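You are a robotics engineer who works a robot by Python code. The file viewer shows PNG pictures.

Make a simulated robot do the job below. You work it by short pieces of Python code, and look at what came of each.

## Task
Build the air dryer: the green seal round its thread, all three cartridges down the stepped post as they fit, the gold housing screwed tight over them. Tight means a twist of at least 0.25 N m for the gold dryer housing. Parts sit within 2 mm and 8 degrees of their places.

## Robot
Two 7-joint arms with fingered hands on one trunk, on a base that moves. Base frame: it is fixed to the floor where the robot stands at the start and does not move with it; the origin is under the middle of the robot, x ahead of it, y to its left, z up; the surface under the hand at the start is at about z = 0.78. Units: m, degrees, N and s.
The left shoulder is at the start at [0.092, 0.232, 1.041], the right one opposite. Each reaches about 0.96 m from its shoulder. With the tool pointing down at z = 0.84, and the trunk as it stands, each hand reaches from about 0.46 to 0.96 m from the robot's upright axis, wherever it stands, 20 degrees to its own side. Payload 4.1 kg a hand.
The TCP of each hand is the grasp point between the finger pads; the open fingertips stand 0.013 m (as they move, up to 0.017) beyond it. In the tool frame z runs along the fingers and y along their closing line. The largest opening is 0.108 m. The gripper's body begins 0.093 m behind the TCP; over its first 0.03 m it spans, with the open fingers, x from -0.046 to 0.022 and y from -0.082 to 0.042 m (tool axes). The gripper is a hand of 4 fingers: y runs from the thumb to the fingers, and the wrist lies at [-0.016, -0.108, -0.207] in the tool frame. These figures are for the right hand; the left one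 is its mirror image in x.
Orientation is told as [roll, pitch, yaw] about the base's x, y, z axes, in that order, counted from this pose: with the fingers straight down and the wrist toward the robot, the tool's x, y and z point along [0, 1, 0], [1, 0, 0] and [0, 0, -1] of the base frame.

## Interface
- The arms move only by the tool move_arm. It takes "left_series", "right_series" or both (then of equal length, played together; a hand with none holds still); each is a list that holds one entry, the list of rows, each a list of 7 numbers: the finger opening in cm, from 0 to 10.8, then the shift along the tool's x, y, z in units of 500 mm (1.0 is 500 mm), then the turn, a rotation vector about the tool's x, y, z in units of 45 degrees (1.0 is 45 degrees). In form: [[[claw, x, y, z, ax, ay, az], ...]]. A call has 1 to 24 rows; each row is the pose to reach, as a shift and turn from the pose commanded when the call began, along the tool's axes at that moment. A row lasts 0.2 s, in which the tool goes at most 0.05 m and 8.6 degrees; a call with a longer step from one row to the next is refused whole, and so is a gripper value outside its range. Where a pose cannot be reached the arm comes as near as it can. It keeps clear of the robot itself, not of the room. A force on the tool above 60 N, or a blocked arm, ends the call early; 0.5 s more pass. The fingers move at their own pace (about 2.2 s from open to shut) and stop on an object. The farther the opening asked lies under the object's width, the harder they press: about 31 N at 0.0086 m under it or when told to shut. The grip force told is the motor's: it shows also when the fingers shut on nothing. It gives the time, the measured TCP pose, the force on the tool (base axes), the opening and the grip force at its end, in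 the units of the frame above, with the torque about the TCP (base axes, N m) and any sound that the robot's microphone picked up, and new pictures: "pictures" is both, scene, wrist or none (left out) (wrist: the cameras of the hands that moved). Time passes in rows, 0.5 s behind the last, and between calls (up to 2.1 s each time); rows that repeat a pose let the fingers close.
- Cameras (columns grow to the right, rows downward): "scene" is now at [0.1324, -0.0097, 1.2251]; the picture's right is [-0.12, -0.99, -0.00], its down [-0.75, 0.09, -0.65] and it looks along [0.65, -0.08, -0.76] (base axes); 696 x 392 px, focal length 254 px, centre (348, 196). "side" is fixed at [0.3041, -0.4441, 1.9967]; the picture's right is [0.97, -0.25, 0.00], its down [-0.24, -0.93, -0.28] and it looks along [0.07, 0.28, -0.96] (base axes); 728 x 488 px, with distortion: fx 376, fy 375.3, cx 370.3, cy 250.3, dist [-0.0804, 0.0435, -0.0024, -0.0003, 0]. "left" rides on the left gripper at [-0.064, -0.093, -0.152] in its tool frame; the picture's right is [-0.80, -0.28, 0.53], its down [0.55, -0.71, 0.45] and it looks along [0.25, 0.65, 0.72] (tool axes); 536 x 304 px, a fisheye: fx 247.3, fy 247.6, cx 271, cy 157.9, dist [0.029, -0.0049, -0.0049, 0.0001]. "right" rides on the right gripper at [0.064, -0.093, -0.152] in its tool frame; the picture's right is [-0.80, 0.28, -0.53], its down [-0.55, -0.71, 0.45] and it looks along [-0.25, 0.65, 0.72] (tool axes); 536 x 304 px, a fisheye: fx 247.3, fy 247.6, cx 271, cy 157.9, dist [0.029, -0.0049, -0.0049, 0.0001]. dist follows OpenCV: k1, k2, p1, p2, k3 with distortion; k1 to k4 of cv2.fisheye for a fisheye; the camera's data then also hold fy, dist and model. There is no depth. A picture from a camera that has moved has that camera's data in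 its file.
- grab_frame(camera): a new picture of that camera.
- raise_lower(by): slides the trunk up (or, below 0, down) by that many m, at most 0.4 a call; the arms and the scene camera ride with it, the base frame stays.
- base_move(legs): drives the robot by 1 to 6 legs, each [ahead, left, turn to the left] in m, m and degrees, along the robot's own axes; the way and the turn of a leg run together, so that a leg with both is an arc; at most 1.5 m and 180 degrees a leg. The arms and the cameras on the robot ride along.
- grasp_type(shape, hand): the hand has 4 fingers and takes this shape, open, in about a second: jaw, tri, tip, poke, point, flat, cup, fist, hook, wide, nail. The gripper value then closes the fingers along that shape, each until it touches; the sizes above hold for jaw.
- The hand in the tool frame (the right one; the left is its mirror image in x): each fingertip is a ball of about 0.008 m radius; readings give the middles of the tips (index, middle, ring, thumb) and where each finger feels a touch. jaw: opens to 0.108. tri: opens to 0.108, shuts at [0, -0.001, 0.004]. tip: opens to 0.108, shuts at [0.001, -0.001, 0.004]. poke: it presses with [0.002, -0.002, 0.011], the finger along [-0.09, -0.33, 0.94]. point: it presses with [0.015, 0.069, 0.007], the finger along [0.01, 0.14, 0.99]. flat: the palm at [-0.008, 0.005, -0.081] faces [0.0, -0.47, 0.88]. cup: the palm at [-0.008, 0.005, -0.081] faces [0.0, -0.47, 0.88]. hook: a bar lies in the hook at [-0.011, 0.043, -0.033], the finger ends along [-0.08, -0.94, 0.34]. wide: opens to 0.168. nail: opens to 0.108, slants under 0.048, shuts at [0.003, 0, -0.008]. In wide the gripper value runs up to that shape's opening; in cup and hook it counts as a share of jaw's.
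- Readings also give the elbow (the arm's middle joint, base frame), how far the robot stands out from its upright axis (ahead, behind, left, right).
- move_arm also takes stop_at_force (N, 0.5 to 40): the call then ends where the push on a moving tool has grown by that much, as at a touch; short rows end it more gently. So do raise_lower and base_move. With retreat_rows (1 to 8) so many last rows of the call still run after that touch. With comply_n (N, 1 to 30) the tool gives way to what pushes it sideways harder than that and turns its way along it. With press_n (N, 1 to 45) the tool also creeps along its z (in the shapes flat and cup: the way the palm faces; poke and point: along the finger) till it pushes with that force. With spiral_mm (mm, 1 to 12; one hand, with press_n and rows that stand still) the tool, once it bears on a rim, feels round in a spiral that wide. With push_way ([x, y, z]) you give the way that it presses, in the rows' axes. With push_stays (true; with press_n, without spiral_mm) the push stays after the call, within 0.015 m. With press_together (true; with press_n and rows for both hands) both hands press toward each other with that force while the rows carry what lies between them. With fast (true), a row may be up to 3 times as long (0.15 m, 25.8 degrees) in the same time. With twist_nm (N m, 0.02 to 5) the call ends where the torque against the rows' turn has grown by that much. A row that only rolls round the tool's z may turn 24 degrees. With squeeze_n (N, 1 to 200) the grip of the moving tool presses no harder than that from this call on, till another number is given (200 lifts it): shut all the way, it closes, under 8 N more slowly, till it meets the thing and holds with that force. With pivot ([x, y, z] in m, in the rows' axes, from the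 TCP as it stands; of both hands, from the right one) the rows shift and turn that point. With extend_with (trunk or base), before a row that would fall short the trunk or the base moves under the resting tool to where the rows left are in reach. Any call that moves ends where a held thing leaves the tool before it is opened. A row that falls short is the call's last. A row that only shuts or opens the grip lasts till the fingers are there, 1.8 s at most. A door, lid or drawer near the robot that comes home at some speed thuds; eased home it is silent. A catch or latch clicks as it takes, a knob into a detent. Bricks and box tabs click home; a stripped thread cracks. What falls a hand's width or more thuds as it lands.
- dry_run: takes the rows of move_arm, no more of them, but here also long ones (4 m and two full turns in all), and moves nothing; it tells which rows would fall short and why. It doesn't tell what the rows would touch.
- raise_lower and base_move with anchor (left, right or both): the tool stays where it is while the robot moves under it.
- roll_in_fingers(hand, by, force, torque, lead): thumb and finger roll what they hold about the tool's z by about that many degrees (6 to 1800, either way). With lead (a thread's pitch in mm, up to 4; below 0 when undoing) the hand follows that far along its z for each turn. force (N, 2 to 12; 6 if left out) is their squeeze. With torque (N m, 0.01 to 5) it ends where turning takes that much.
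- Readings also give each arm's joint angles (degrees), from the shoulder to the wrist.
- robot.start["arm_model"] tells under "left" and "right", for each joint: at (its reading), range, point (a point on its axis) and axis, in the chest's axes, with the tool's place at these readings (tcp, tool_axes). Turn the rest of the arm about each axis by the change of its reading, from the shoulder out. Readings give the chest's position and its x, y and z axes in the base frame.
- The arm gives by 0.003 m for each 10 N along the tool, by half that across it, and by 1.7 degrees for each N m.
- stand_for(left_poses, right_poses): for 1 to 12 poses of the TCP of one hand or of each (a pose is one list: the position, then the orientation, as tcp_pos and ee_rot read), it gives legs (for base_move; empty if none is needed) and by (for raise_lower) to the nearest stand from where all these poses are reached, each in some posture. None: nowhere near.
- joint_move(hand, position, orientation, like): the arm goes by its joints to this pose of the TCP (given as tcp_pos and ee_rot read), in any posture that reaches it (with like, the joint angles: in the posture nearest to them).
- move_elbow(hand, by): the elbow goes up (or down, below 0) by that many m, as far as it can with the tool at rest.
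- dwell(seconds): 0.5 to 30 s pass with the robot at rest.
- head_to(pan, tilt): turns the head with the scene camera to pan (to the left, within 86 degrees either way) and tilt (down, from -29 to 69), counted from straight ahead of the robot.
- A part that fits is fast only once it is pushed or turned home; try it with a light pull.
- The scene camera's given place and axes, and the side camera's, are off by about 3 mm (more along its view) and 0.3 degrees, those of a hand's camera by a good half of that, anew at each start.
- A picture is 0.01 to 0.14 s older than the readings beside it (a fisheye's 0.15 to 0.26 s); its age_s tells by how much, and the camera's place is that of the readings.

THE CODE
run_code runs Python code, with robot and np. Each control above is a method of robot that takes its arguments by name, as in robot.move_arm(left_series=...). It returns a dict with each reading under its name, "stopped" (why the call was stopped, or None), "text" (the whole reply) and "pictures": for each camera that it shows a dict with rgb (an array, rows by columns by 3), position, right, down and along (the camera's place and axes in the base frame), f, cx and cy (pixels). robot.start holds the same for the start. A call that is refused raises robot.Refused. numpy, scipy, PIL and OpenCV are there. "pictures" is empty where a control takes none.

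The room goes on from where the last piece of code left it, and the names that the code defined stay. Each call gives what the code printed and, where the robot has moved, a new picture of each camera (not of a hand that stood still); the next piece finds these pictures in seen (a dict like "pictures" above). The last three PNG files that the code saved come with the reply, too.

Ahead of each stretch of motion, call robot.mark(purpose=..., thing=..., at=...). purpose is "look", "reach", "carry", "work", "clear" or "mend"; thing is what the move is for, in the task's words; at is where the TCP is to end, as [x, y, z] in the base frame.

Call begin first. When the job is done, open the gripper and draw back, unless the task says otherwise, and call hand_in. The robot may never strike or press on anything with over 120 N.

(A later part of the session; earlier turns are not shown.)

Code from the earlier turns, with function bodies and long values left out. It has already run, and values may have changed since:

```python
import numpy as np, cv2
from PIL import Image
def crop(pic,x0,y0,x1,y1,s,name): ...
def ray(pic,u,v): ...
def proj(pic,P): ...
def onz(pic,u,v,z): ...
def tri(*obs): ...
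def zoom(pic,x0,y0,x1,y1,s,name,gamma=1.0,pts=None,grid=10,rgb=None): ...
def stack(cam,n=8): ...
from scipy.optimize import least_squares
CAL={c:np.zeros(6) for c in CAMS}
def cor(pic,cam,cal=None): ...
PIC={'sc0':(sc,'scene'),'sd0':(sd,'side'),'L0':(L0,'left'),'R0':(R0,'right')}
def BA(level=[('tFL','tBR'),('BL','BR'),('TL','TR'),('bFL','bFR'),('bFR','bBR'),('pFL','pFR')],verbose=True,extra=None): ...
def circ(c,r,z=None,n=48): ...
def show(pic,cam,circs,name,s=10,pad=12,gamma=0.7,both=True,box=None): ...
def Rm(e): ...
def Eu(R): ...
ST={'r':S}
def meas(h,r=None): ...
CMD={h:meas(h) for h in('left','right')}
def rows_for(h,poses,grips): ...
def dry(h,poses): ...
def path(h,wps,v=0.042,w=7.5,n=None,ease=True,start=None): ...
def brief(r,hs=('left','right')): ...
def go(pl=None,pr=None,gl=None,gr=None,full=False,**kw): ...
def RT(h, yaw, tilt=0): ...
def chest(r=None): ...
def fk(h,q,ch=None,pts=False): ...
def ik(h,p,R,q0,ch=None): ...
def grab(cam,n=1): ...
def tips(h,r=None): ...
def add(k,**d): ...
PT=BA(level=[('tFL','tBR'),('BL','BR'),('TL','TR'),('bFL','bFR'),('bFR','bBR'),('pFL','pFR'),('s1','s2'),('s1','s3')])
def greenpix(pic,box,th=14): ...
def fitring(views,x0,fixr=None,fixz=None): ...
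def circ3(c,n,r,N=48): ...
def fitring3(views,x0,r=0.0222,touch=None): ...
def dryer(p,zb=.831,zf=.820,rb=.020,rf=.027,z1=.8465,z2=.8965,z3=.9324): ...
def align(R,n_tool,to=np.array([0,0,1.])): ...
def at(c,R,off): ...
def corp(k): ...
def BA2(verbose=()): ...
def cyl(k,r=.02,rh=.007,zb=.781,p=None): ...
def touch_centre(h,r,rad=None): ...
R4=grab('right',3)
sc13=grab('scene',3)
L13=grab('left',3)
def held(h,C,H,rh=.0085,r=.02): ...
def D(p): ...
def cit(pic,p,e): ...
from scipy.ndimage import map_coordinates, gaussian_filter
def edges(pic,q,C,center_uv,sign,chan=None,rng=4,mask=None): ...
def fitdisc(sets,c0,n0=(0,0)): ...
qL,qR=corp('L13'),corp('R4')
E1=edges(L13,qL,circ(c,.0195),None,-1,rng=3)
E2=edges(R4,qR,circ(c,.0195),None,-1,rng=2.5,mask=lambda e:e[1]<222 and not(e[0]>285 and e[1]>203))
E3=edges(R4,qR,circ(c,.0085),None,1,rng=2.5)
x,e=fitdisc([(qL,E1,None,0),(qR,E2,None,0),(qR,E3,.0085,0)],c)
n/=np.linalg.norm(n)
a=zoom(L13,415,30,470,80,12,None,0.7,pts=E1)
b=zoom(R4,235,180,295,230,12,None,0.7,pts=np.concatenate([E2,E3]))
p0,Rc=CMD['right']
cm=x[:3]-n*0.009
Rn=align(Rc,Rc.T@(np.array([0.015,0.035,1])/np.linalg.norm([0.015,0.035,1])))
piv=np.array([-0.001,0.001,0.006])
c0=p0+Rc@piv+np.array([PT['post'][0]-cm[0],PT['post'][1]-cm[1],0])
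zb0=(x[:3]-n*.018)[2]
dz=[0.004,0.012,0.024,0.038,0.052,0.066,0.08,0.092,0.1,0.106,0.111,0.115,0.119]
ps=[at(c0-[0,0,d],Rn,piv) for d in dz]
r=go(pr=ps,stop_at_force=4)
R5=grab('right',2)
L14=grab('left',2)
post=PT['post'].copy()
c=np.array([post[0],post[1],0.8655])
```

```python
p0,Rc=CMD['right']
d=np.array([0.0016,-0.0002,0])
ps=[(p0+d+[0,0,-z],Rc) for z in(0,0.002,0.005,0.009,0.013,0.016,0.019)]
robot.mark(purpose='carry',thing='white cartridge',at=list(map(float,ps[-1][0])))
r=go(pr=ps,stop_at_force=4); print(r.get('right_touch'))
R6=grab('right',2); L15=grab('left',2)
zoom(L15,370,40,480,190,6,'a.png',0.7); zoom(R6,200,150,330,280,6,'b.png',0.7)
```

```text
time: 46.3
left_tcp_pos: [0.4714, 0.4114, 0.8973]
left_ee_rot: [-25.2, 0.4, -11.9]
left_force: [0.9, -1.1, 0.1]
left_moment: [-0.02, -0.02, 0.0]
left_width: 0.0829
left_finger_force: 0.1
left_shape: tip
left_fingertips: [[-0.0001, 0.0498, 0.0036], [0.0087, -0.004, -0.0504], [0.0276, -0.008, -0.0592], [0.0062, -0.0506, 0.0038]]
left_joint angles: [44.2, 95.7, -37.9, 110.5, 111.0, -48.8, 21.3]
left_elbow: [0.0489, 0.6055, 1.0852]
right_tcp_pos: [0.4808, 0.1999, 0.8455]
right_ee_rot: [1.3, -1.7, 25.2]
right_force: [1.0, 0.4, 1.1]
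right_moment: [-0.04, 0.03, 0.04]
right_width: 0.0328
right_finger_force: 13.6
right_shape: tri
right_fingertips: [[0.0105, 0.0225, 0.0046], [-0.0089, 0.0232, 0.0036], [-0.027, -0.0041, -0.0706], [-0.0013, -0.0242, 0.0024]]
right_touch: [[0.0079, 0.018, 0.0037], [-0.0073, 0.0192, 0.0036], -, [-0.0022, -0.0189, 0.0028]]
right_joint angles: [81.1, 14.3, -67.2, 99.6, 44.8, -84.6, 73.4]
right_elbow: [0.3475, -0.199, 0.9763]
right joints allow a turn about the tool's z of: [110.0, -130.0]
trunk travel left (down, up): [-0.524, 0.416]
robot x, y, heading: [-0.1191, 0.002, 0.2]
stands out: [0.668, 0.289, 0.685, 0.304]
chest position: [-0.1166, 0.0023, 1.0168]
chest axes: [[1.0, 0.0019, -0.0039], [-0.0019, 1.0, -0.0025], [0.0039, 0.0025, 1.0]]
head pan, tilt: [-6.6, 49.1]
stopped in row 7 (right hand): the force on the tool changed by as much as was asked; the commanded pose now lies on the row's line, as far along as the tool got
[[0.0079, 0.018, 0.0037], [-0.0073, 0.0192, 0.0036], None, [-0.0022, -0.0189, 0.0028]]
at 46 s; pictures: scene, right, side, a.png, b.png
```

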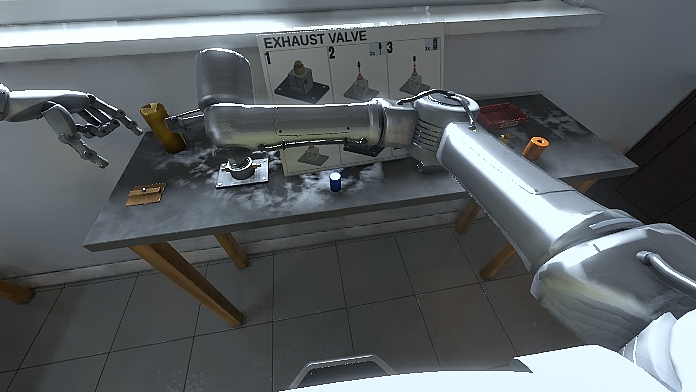

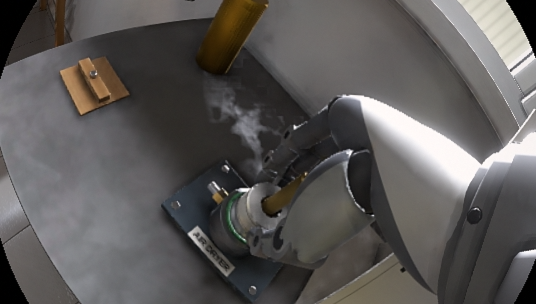

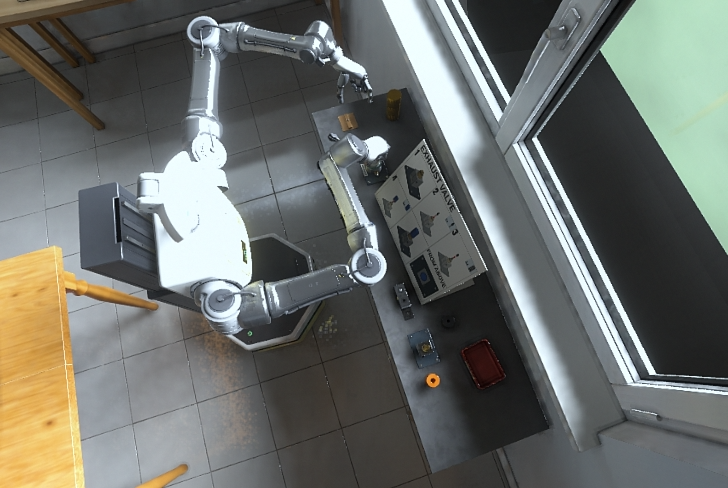

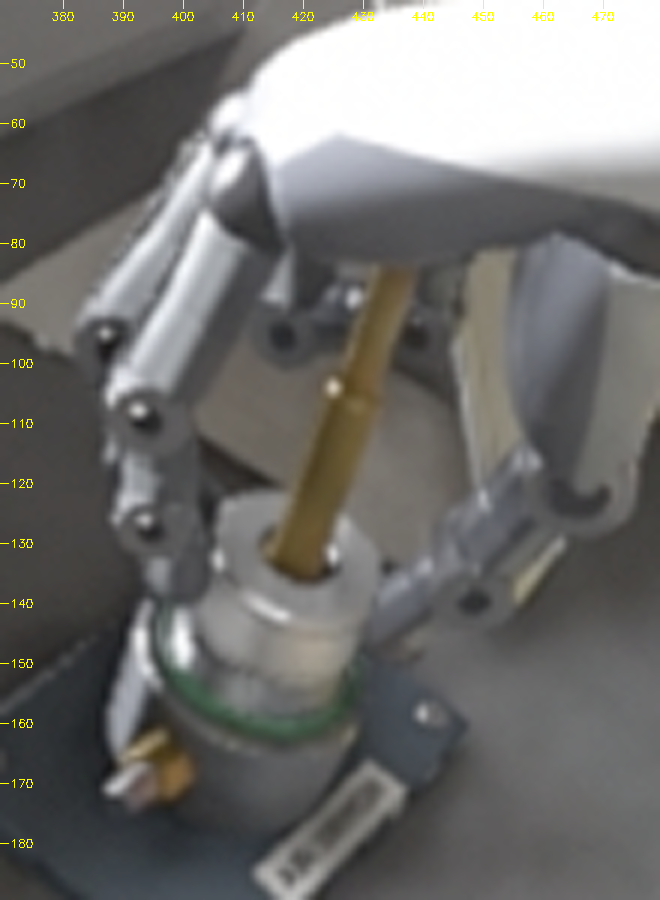

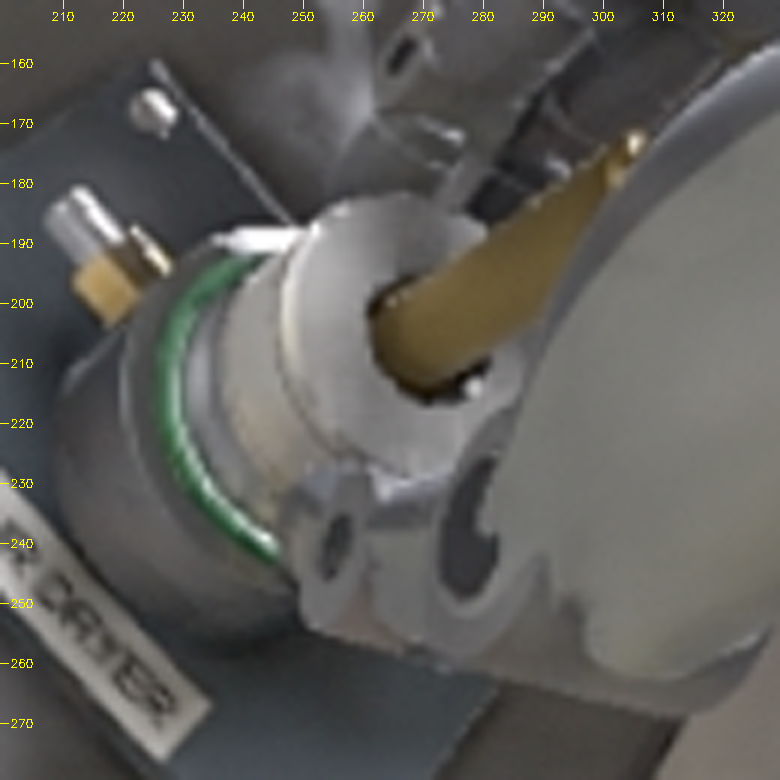

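```python
p0,Rc=CMD['right']
SEAT_W=(p0.copy(),Rc.copy())
ps=[(p0,Rc)]+path('right',[(p0+[0,0,0.02],Rc)],n=2,ease=False)
robot.mark(purpose='clear',thing='white cartridge',at=list(map(float,p0+[0,0,0.11])))
ps=[(p0,Rc),(p0+[0,0,0.004],Rc),(p0+[0,0,0.016],Rc),(p0+[0,0,0.04],Rc),(p0+[0,0,0.07],Rc),(p0+[0,-0.003,0.095],Rc),(p0+[-0.002,-0.012,0.112],Rc)]
r=go(pr=ps,gr=[5.0,5.6,6.0,6.2,6.2,6.2,6.2])
L16=grab('left',2); R7=grab('right',2)
o=PT['orange']; Ro=Rm([0,-2,-3])
W=[((0.452,0.10,0.972),Rm([0.5,-2,22])),((0.44,-0.15,0.975),Rm([0,-2,14])),((0.462,-0.48,0.945),Rm([0,-2,0])),((o[0],o[1],0.89),Ro),((o[0],o[1],0.862),Ro)]
ps=path('right',W,v=0.047); print(len(ps),dry('right',ps))
robot.mark(purpose='reach',thing='orange cartridge',at=list(map(float,ps[-1][0])))
r=go(pr=ps,gr=6.2)
R8=grab('right',3); L17=grab('left',3)
show(R8,'right',cyl('orange',rh=.0066),'a.png',s=8,pad=16,gamma=0.9)
show(L17,'left',[circ(post,.0195,.849),circ(post,.0195,.831),circ(post,.0058,.8953,16)],'b.png',s=9,pad=14)
```

```text
t 49.4 stopped: None
  right [0.4799, 0.1892, 0.9596] [1.3, -1.8, 25.2] F [-0.1, -0.9, 0.2] M [-0.02, -0.02, 0.02] w 0.0612 gf 0.1
19 every row is in reach
right fingertips at the last pose, as now bent (base frame): [[0.508, -0.539, 0.856], [0.507, -0.557, 0.857], [0.458, -0.573, 0.92], [0.43, -0.548, 0.856]]
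t 54.1 stopped: None
  right [0.4704, -0.5461, 0.8596] [0.3, -1.8, -3.2] F [0.4, 0.5, -0.7] M [-0.03, -0.02, -0.02] w 0.0612 gf 0.0
at 54 s; pictures: scene, right, side, a.png, b.png
```

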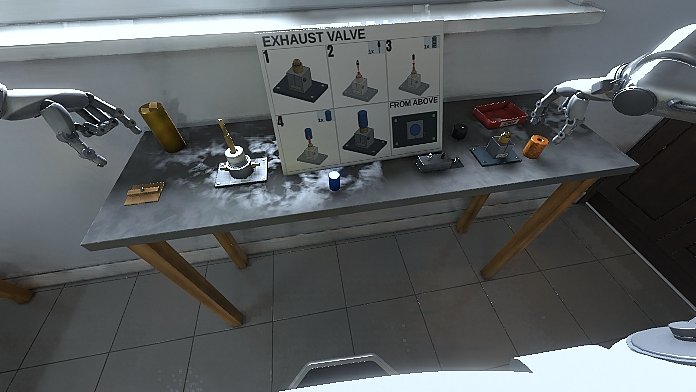

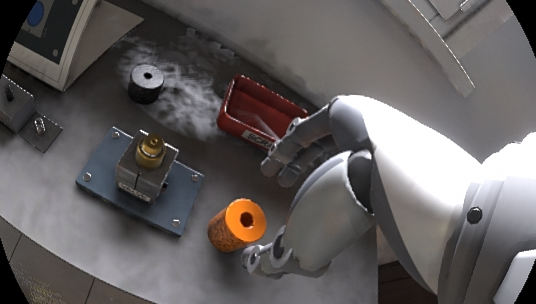

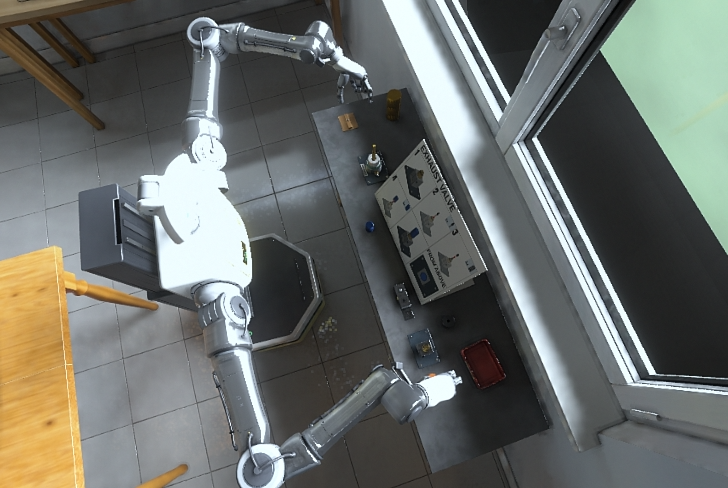

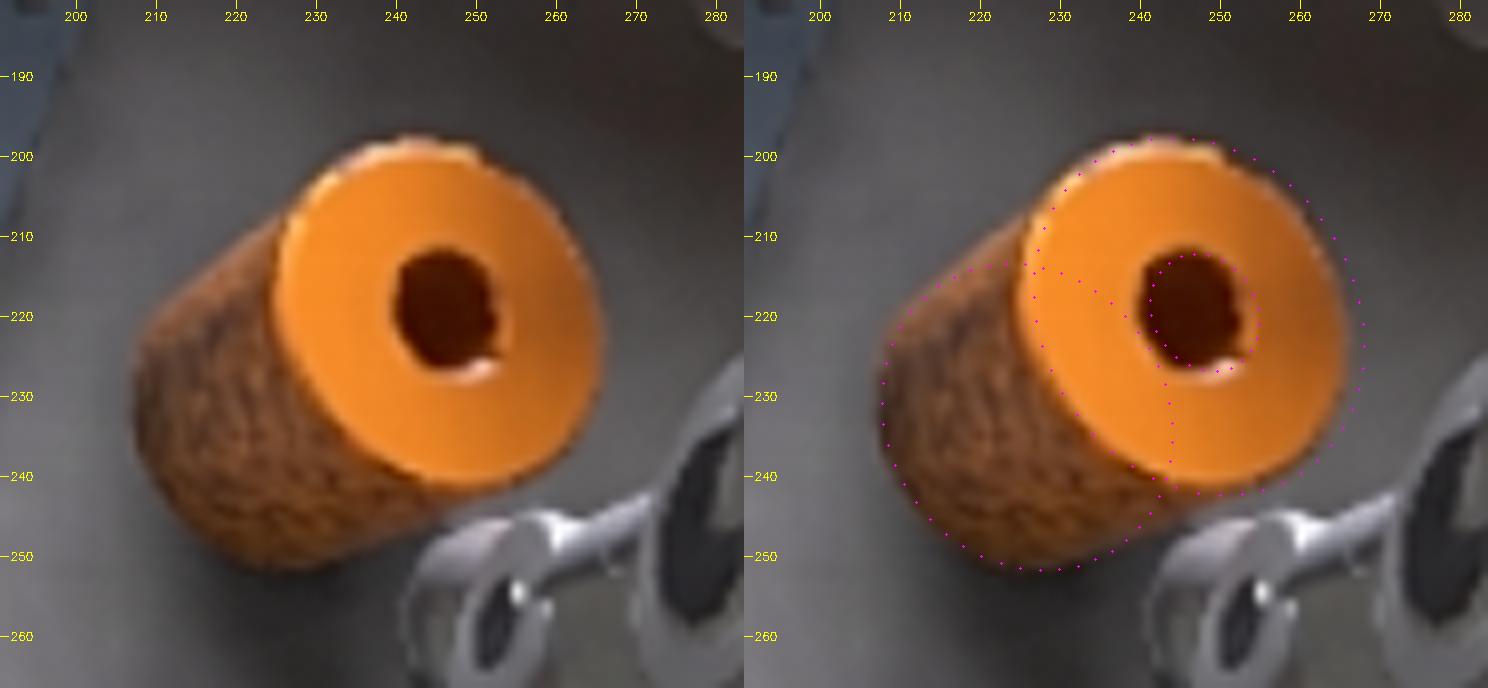

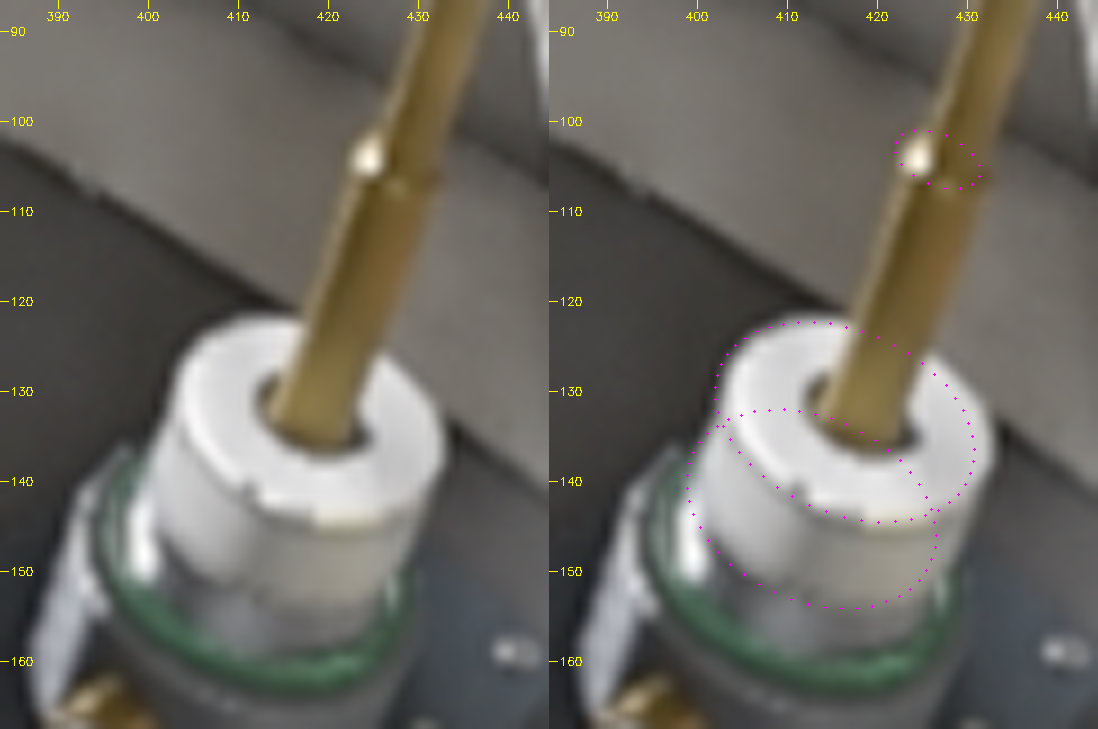

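```python
MOUNT={'right':np.array([0.064,-0.093,-0.152]),'left':np.array([-0.064,-0.093,-0.152])}
def rel_tool(h,pic,uv,z):
    """point at height z, in the tool frame, through the fixed camera mount"""
    q=cor(pic,h); P=onz(q,*uv,z); R=CMD[h][1]
    return MOUNT[h]+R.T@(P-pic['position'])
t=rel_tool('right',R8,(246.3,219.2),0.828); p0,Rc=CMD['right']; O=p0+Rc@t; print(t,O)
pg=np.array([O[0],O[1],0.8085])-Ro@np.array([-0.0008,0.0012,0.0035]); pg[2]+=0.002
robot.mark(purpose='reach',thing='orange cartridge',at=list(map(float,pg)))
ps=path('right',[(pg,Ro)],v=0.018); n=len(ps)
r=go(pr=ps+[ps[-1]]*2,gr=list(np.linspace(6.2,5.6,n))+[2.0,2.0],squeeze_n=14)
print(r.get('right_touch'),r['right_fingertips'],r.get('right_mean force'),touch_centre('right',r))
R9=grab('right',3)
show(R9,'right',cyl('orange',rh=.0066),'a.png',s=8,pad=16,gamma=0.9)
```

```text
[ 0.0012 -0.0014  0.0311] [ 0.4706 -0.5461  0.8309]
t 57.2 stopped: None
  right [0.4683, -0.5432, 0.8118] [0.3, -1.8, -3.2] F [0.4, -0.1, 0.2] M [-0.04, -0.01, -0.03] w 0.0316 gf 14.3
[[0.007, 0.0157, 0.0038], [-0.0084, 0.0183, 0.0044], None, [-0.0025, -0.0189, 0.0039]] [[0.0112, 0.021, 0.0044], [-0.0087, 0.0242, 0.0035], [-0.0267, -0.0074, -0.0671], [-0.0022, -0.0259, 0.0022]] [-0.09, 0.03, 0.39] [-0.0036 -0.      0.0189]
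at 57 s; pictures: scene, right, side, a.png
```

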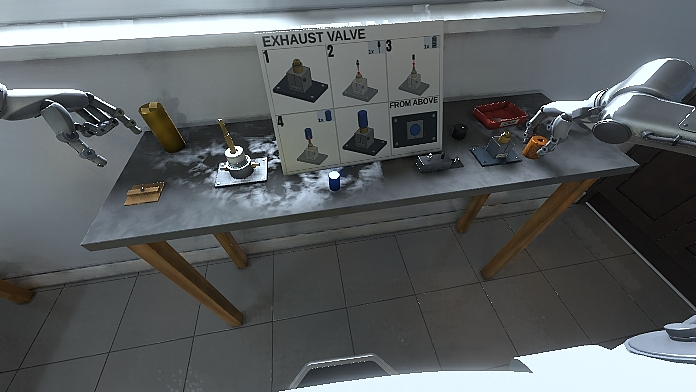

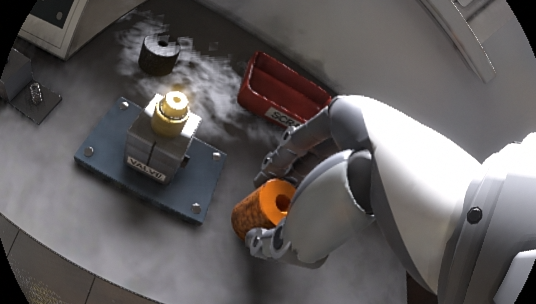

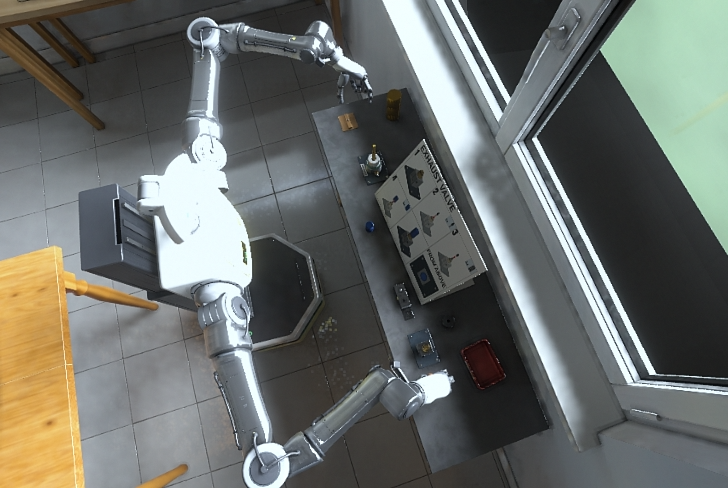

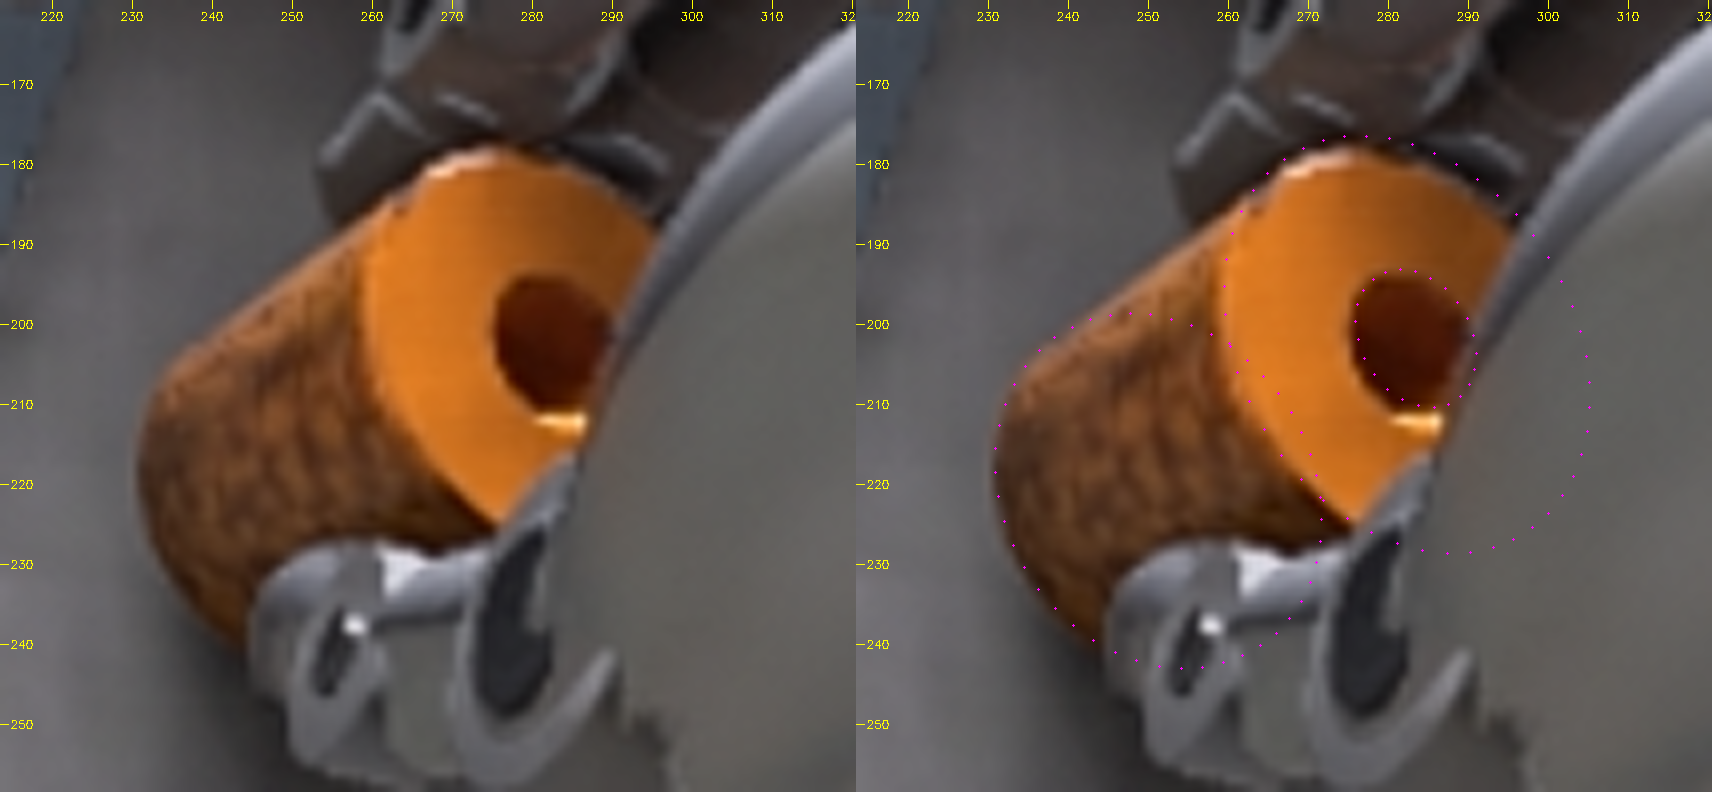

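```python
Rp=Rm([0,-2,25])
p0=CMD['right'][0]
W=[(p0+[0,0,0.06],Ro),((0.455,-0.46,0.945),Rm([0,-2,2])),((0.44,-0.15,0.985),Rm([0,-2,14])),((0.463,0.13,0.987),Rm([0,-2,24])),((0.4805,0.2025,0.972),Rp)]
ps=path('right',W,v=0.047); print(len(ps),dry('right',ps))
robot.mark(purpose='carry',thing='orange cartridge',at=list(map(float,ps[-1][0])))
r=go(pr=ps); print(r.get('right_touch'),r['right_fingertips'])
R10=grab('right',3); sc18=grab('scene',3); L18=grab('left',3)
c=np.array([post[0],post[1],0.972+0.0165])
cy=[circ(c,.0197),circ(c,.0197,c[2]-.047),circ(c,.0066,n=24)]
show(L18,'left',cy+D(post)[:2],'a.png',s=8,pad=12)
show(sc18,'scene',cy+D(post)[:2],'b.png',s=11,pad=12)
show(R10,'right',cy+D(post)[:2]+[circ(post,.0195,.849),np.array([PT[k] for k in('s1','s2','s3','s4')])],'c.png',s=5,pad=10)
```

```text
21 every row is in reach
right fingertips at the last pose, as now bent (base frame): [[0.496, 0.221, 0.968], [0.506, 0.205, 0.968], [0.484, 0.175, 1.038], [0.459, 0.191, 0.968]]
t 62.6 stopped: None
  right [0.4801, 0.2019, 0.9719] [0.4, -2.1, 24.6] F [0.3, -0.2, -0.3] M [-0.02, 0.0, 0.02] w 0.031 gf 9.9
[[0.0073, 0.0158, 0.0041], [-0.0083, 0.0187, 0.003], None, [-0.0028, -0.0196, 0.0027]] [[0.0095, 0.0207, 0.0043], [-0.0084, 0.0238, 0.0055], [-0.027, -0.0042, -0.0715], [-0.0022, -0.0259, 0.0022]]
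at 63 s; pictures: scene, right, side, a.png, b.png, c.png
```

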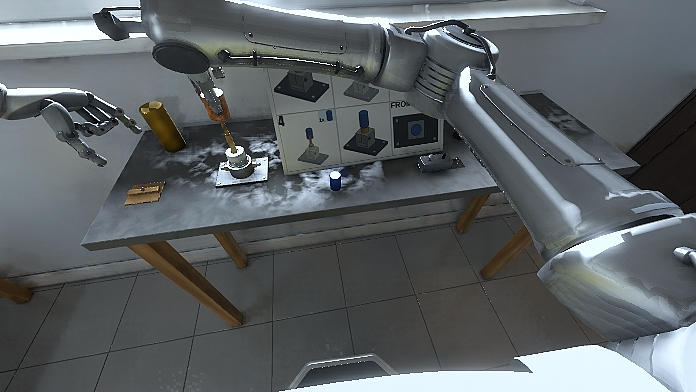

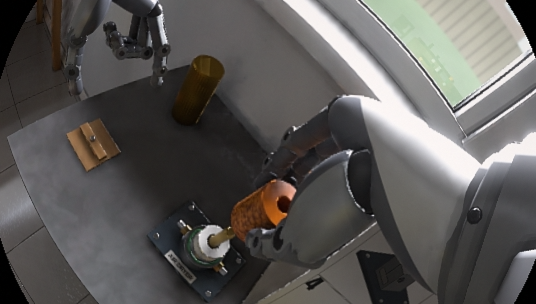

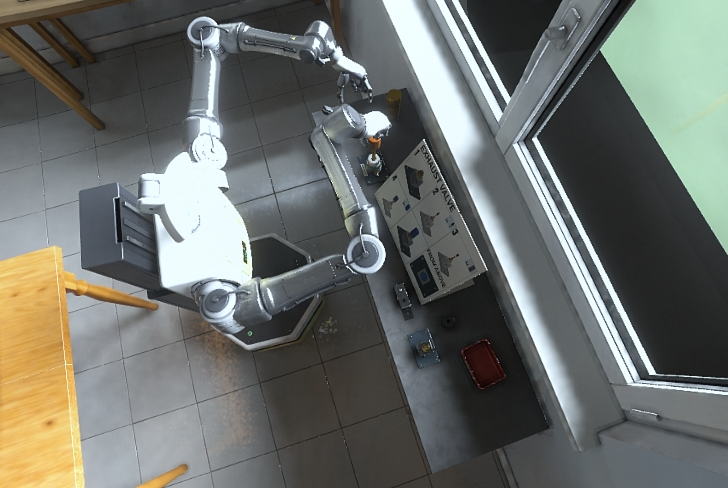

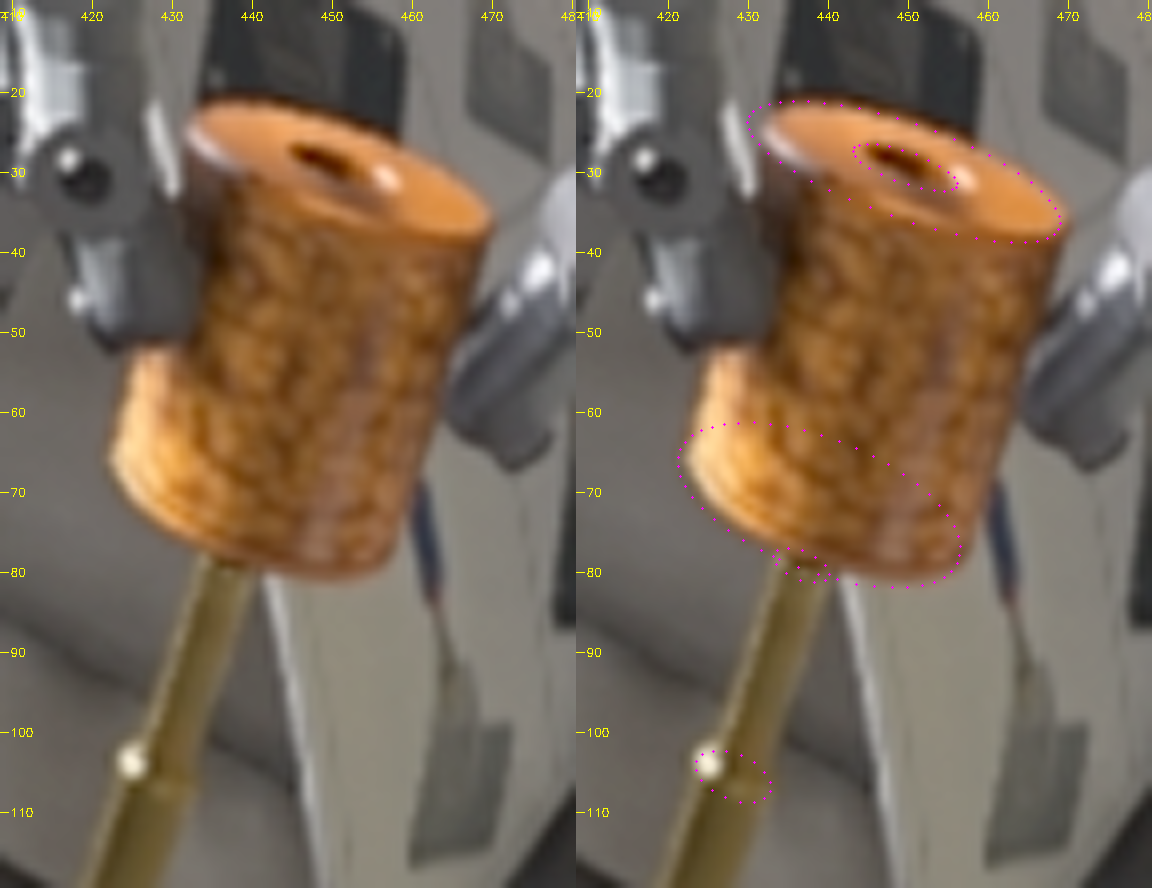

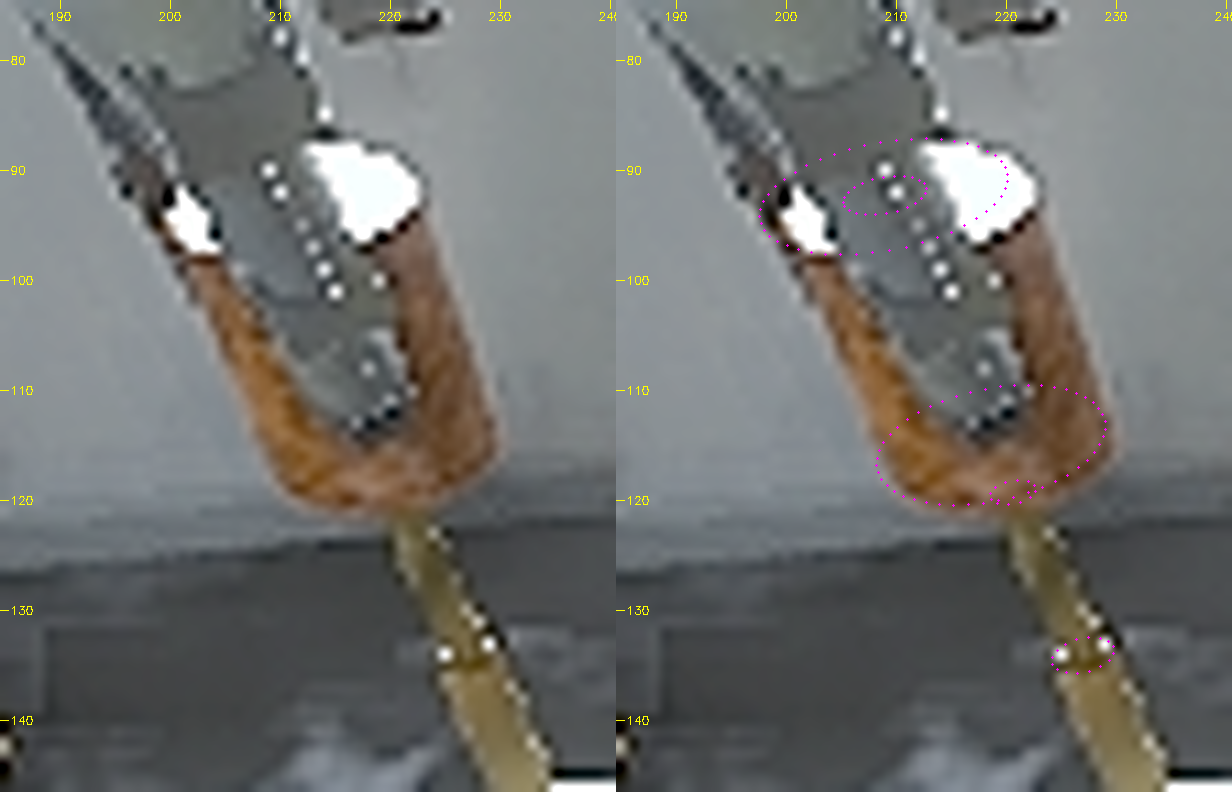

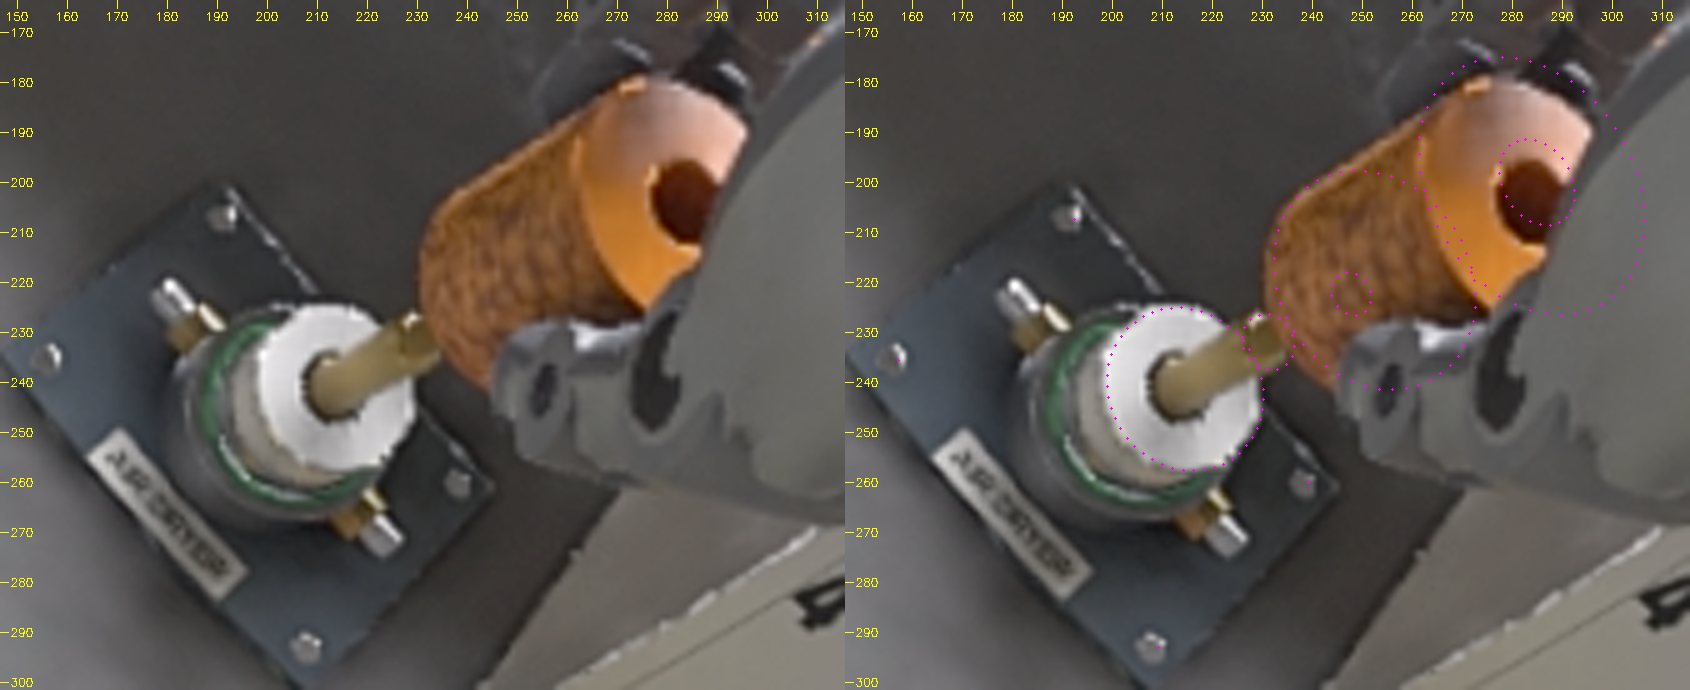

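```python
def refit(pic,cam,feats):
    """camera corrected on known dryer points"""
    P=np.array([PT[k] if isinstance(k,str) else k for k,_ in feats]); U=np.array([u for _,u in feats])
    def q(x): return cor(pic,cam,{cam:CAL[cam]+x})
    s=least_squares(lambda x:np.concatenate([(proj(q(x),P)-U).ravel()/0.4,x[:3]/0.0012,x[3:]/np.radians(0.1)]),np.zeros(6),x_scale=0.001)
    return q(s.x)
def track(pa,pb,uv,hw=9):
    """where the patch about uv in pa lies in pb"""
    u,v=int(round(uv[0])),int(round(uv[1])); s=4
    A=cv2.resize(pa['rgb'][v-hw:v+hw+1,u-hw:u+hw+1],None,fx=s,fy=s,interpolation=cv2.INTER_CUBIC)
    B=cv2.resize(pb['rgb'][v-hw-4:v+hw+5,u-hw-4:u+hw+5],None,fx=s,fy=s,interpolation=cv2.INTER_CUBIC)
    m=cv2.matchTemplate(B,A,cv2.TM_CCOEFF_NORMED); j,i=np.unravel_index(m.argmax(),m.shape)
    return np.array(uv)+[i/s-4,j/s-4],m.max()
def refit_from(k,pb,names,hw=9):
    pa,cam=PIC[k]; q=corp(k); F=[]
    for n in names:
        uv=proj(q,PT[n])[0]; u2,sc_=track(pa,pb,uv,hw); print('  ',n,(u2-uv).round(2),round(float(sc_),2),end=''); 
        if sc_>0.75: F.append((n,u2))
    print(); return refit(pb,cam,F)
def hull(q,x,r,H):
    n=np.array([x[3],x[4],1]); n=n/np.linalg.norm(n)
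    uv=proj(q,np.concatenate([circ3(x[:3],n,r,90),circ3(x[:3]+n*H,n,r,90)]))
    return cv2.convexHull(uv.astype(np.float32))
def hull_edges(pic,q,x,r,H,chan,mask=None,rng=3.5,th=6):
    h=hull(q,x,r,H)[:,0].astype(float); h=np.vstack([h,h[:1]]); L=np.concatenate([[0],np.cumsum(np.linalg.norm(np.diff(h,axis=0),axis=1))])
    s=np.arange(0,L[-1],1.5); uv=np.stack([np.interp(s,L,h[:,0]),np.interp(s,L,h[:,1])],1)
    t=np.roll(uv,-1,0)-np.roll(uv,1,0); n=np.stack([t[:,1],-t[:,0]],1); n/=np.linalg.norm(n,axis=1)[:,None]; n*=np.sign(((uv-uv.mean(0))*n).sum(1))[:,None]
    g=gaussian_filter(chan(pic['rgb'].astype(float)),0.5); ss=np.arange(-rng,rng+.01,.2); out=[]
    for a,b in zip(uv,n):
        d=-np.gradient(map_coordinates(g,[a[1]+ss*b[1],a[0]+ss*b[0]],order=3),ss); i=np.argmax(d); e=a+ss[i]*b
        if d[i]>th and 0<i<len(ss)-1 and (mask is None or mask(e)): out.append(e)
    return np.array(out)
def fitcyl(sets,x0,r,H,pts=(),free=True):
    def f(x):
        o=[]
        for q,E,w in sets:
            h=hull(q,x,x[5],x[6]); o+=[w*cv2.pointPolygonTest(h,(float(a),float(b)),True) for a,b in E]
        n=np.array([x[3],x[4],1]); n=n/np.linalg.norm(n)
        for q,uv,w in pts: o+=list(w*(proj(q,x[:3]+n*x[6])[0]-uv))
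        return np.array(o+[(x[5]-r)*3000,(x[6]-H)*1000])
    x0=np.array(list(x0[:5])+[r,H]); sc_=np.array([.001,.001,.001,.02,.02,.001,.001])
    s=least_squares(lambda y:f(x0+(y-1)*sc_),np.ones(7),diff_step=0.03,loss='soft_l1',f_scale=0.4)
    return x0+(s.x-1)*sc_,np.median(abs(s.fun))
qL=refit_from('L13',L18,['s1','s2','s3','sh2'])
PIC['sc13']=(sc13,'scene'); qS=refit_from('sc13',sc18,['s1','s2','sh2','pFL','pFR'],6)
qR=refit(R10,'right',[('s1',(156,235.2)),('s2',(207.8,292.8)),('s3',(191.2,206.6)),('s4',(238.2,260)),('sh2',(231,231.7))])
orange=lambda im:im[...,0]-im[...,2]
x=np.array([post[0],post[1],0.9415,0,0])
for it in range(2):
    EL=hull_edges(L18,qL,x,.0197,.047,orange,lambda e:not(e[0]<436 and 27<e[1]<55) and not(431<e[0]<442 and e[1]>70))
    ES=hull_edges(sc18,qS,x,.0197,.047,orange,lambda e:e[1]>99 and not(219<e[0]<225 and e[1]>118),rng=3)
    ER=hull_edges(R10,qR,x,.0197,.047,orange,lambda e:(e[0]<245 or (e[1]<200 and e[0]<275)) and not(e[0]<236 and 223<e[1]<239),rng=4.5)
    x,e=fitcyl([(qL,EL,1),(qS,ES,0.7),(qR,ER,1)],x,.0197,.047,pts=[(qR,(284,203.5),2),(qL,(451,29.8),2)]); print(x,e)
print('bottom-post',x[:3]-post,'tilt',np.degrees(x[3:5]))
ims=[zoom(L18,415,15,475,90,8,None,.7,pts=np.vstack([EL])),zoom(sc18,190,80,240,130,12,None,.7,pts=ES),zoom(R10,225,175,300,250,8,None,.7,pts=ER)]
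Image.fromarray(np.concatenate(ims,1)).save('a.png')
```

```text
s1 [0.25 0.  ] 0.94   s2 [0. 0.] 0.98   s3 [0.  0.5] 0.88   sh2 [0.25 0.25] 0.95
   s1 [-0.75 -1.  ] 0.96   s2 [-0.5 -1. ] 0.98   sh2 [-2. -4.] 0.45   pFL [-0.75 -1.  ] 0.96   pFR [-0.5 -1. ] 0.98
[ 0.4834  0.2002  0.9396  0.0259 -0.0392  0.0197  0.0472] 0.23037941991176603
[ 0.4834  0.2002  0.9396  0.0241 -0.0417  0.0197  0.0472] 0.27065787855420115
bottom-post [-0.0011 -0.001   0.0082] tilt [ 1.3788 -2.387 ]
at 63 s; pictures: a.png
```

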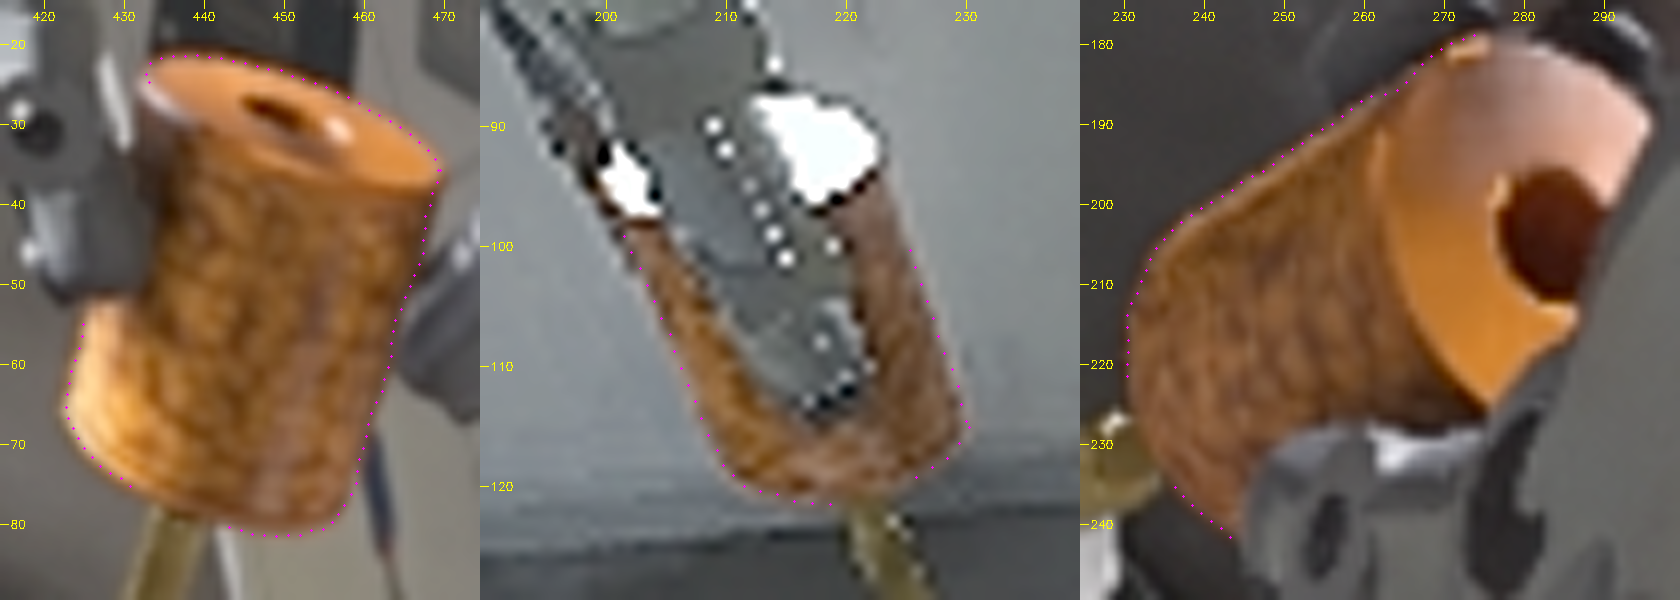

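```python
def plan_down(h,x,dzs,extra=(0,0),zt=None):
    p0,Rc=CMD[h]; pm,Rm_=meas(h)
    n=np.array([x[3],x[4],1]); n/=np.linalg.norm(n)
    piv=Rc.T@np.array([0,0,x[2]-pm[2]])
    Rn=align(Rc,Rc.T@n)
    c0=p0+Rc@piv+np.array([post[0]-x[0],post[1]-x[1],0])
    return [at(c0+np.array([extra[0]*min(1,d/0.04),extra[1]*min(1,d/0.04),-d]),Rn,piv) for d in dzs],Rn
ps,Rn=plan_down('right',x,[0.001,0.004,0.009,0.018,0.028,0.038,0.044,0.050,0.06,0.072,0.082,0.088,0.092,0.095],extra=(0.0007,0))
print(Eu(Rn),dry('right',ps))
robot.mark(purpose='carry',thing='orange cartridge',at=list(map(float,ps[-1][0])))
z0=ST['r']['right_tcp_pos'][2]
r=go(pr=ps,stop_at_force=4); print(r.get('right_touch'),'bottom z ~',x[2]-(z0-r['right_tcp_pos'][2]))
R11=grab('right',2); L19=grab('left',2)
zoom(L19,370,40,480,190,6,'a.png',0.7); zoom(R11,200,150,330,280,6,'b.png',0.7)
```

```text
[-2.746  -2.2382 25.1016] every row is in reach
right fingertips at the last pose, as now bent (base frame): [[0.497, 0.223, 0.873], [0.507, 0.208, 0.873], [0.484, 0.181, 0.948], [0.46, 0.194, 0.873]]
time: 67.4
left_tcp_pos: [0.4705, 0.4117, 0.8979]
left_ee_rot: [-25.1, 0.3, -12.0]
left_force: [0.3, -0.2, -0.1]
left_moment: [0.0, -0.01, -0.03]
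left_width: 0.0829
left_finger_force: 0.0
left_shape: tip
left_fingertips: [[-0.0001, 0.0498, 0.0036], [0.0087, -0.004, -0.0504], [0.0276, -0.008, -0.0592], [0.0062, -0.0506, 0.0038]]
left_joint angles: [44.8, 95.8, -38.0, 110.4, 111.3, -49.2, 21.3]
left_elbow: [0.0477, 0.606, 1.0819]
right_tcp_pos: [0.4811, 0.2056, 0.8813]
right_ee_rot: [-2.7, -2.1, 24.8]
right_force: [-3.0, -0.3, 0.1]
right_moment: [0.03, 0.01, -0.01]
right_width: 0.0314
right_finger_force: 14.5
right_shape: tri
right_fingertips: [[0.0087, 0.0204, 0.004], [-0.0087, 0.0232, 0.0039], [-0.027, -0.0042, -0.0715], [-0.0022, -0.0259, 0.0022]]
right_touch: [[0.0062, 0.0158, 0.0041], [-0.0084, 0.0189, 0.004], -, [-0.0024, -0.02, 0.0032]]
right_joint angles: [87.7, 14.0, -67.5, 98.2, 49.1, -87.6, 73.6]
right_elbow: [0.3506, -0.1833, 1.0171]
right joints allow a turn about the tool's z of: [100.0, -120.0]
trunk travel left (down, up): [-0.519, 0.421]
robot x, y, heading: [-0.1191, 0.002, 0.2]
stands out: [0.666, 0.289, 0.684, 0.305]
chest position: [-0.1172, 0.0024, 1.0122]
chest axes: [[1.0, 0.0019, -0.0034], [-0.0019, 1.0, -0.0025], [0.0034, 0.0025, 1.0]]
head pan, tilt: [-6.6, 49.1]
stopped in row 14 (right hand): the force on the tool changed by as much as was asked; the commanded pose now lies on the row's line, as far along as the tool got
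[[0.0062, 0.0158, 0.0041], [-0.0084, 0.0189, 0.004], None, [-0.0024, -0.02, 0.0032]] bottom z ~ 0.8489563338300113
at 67 s; pictures: scene, right, side, a.png, b.png
```

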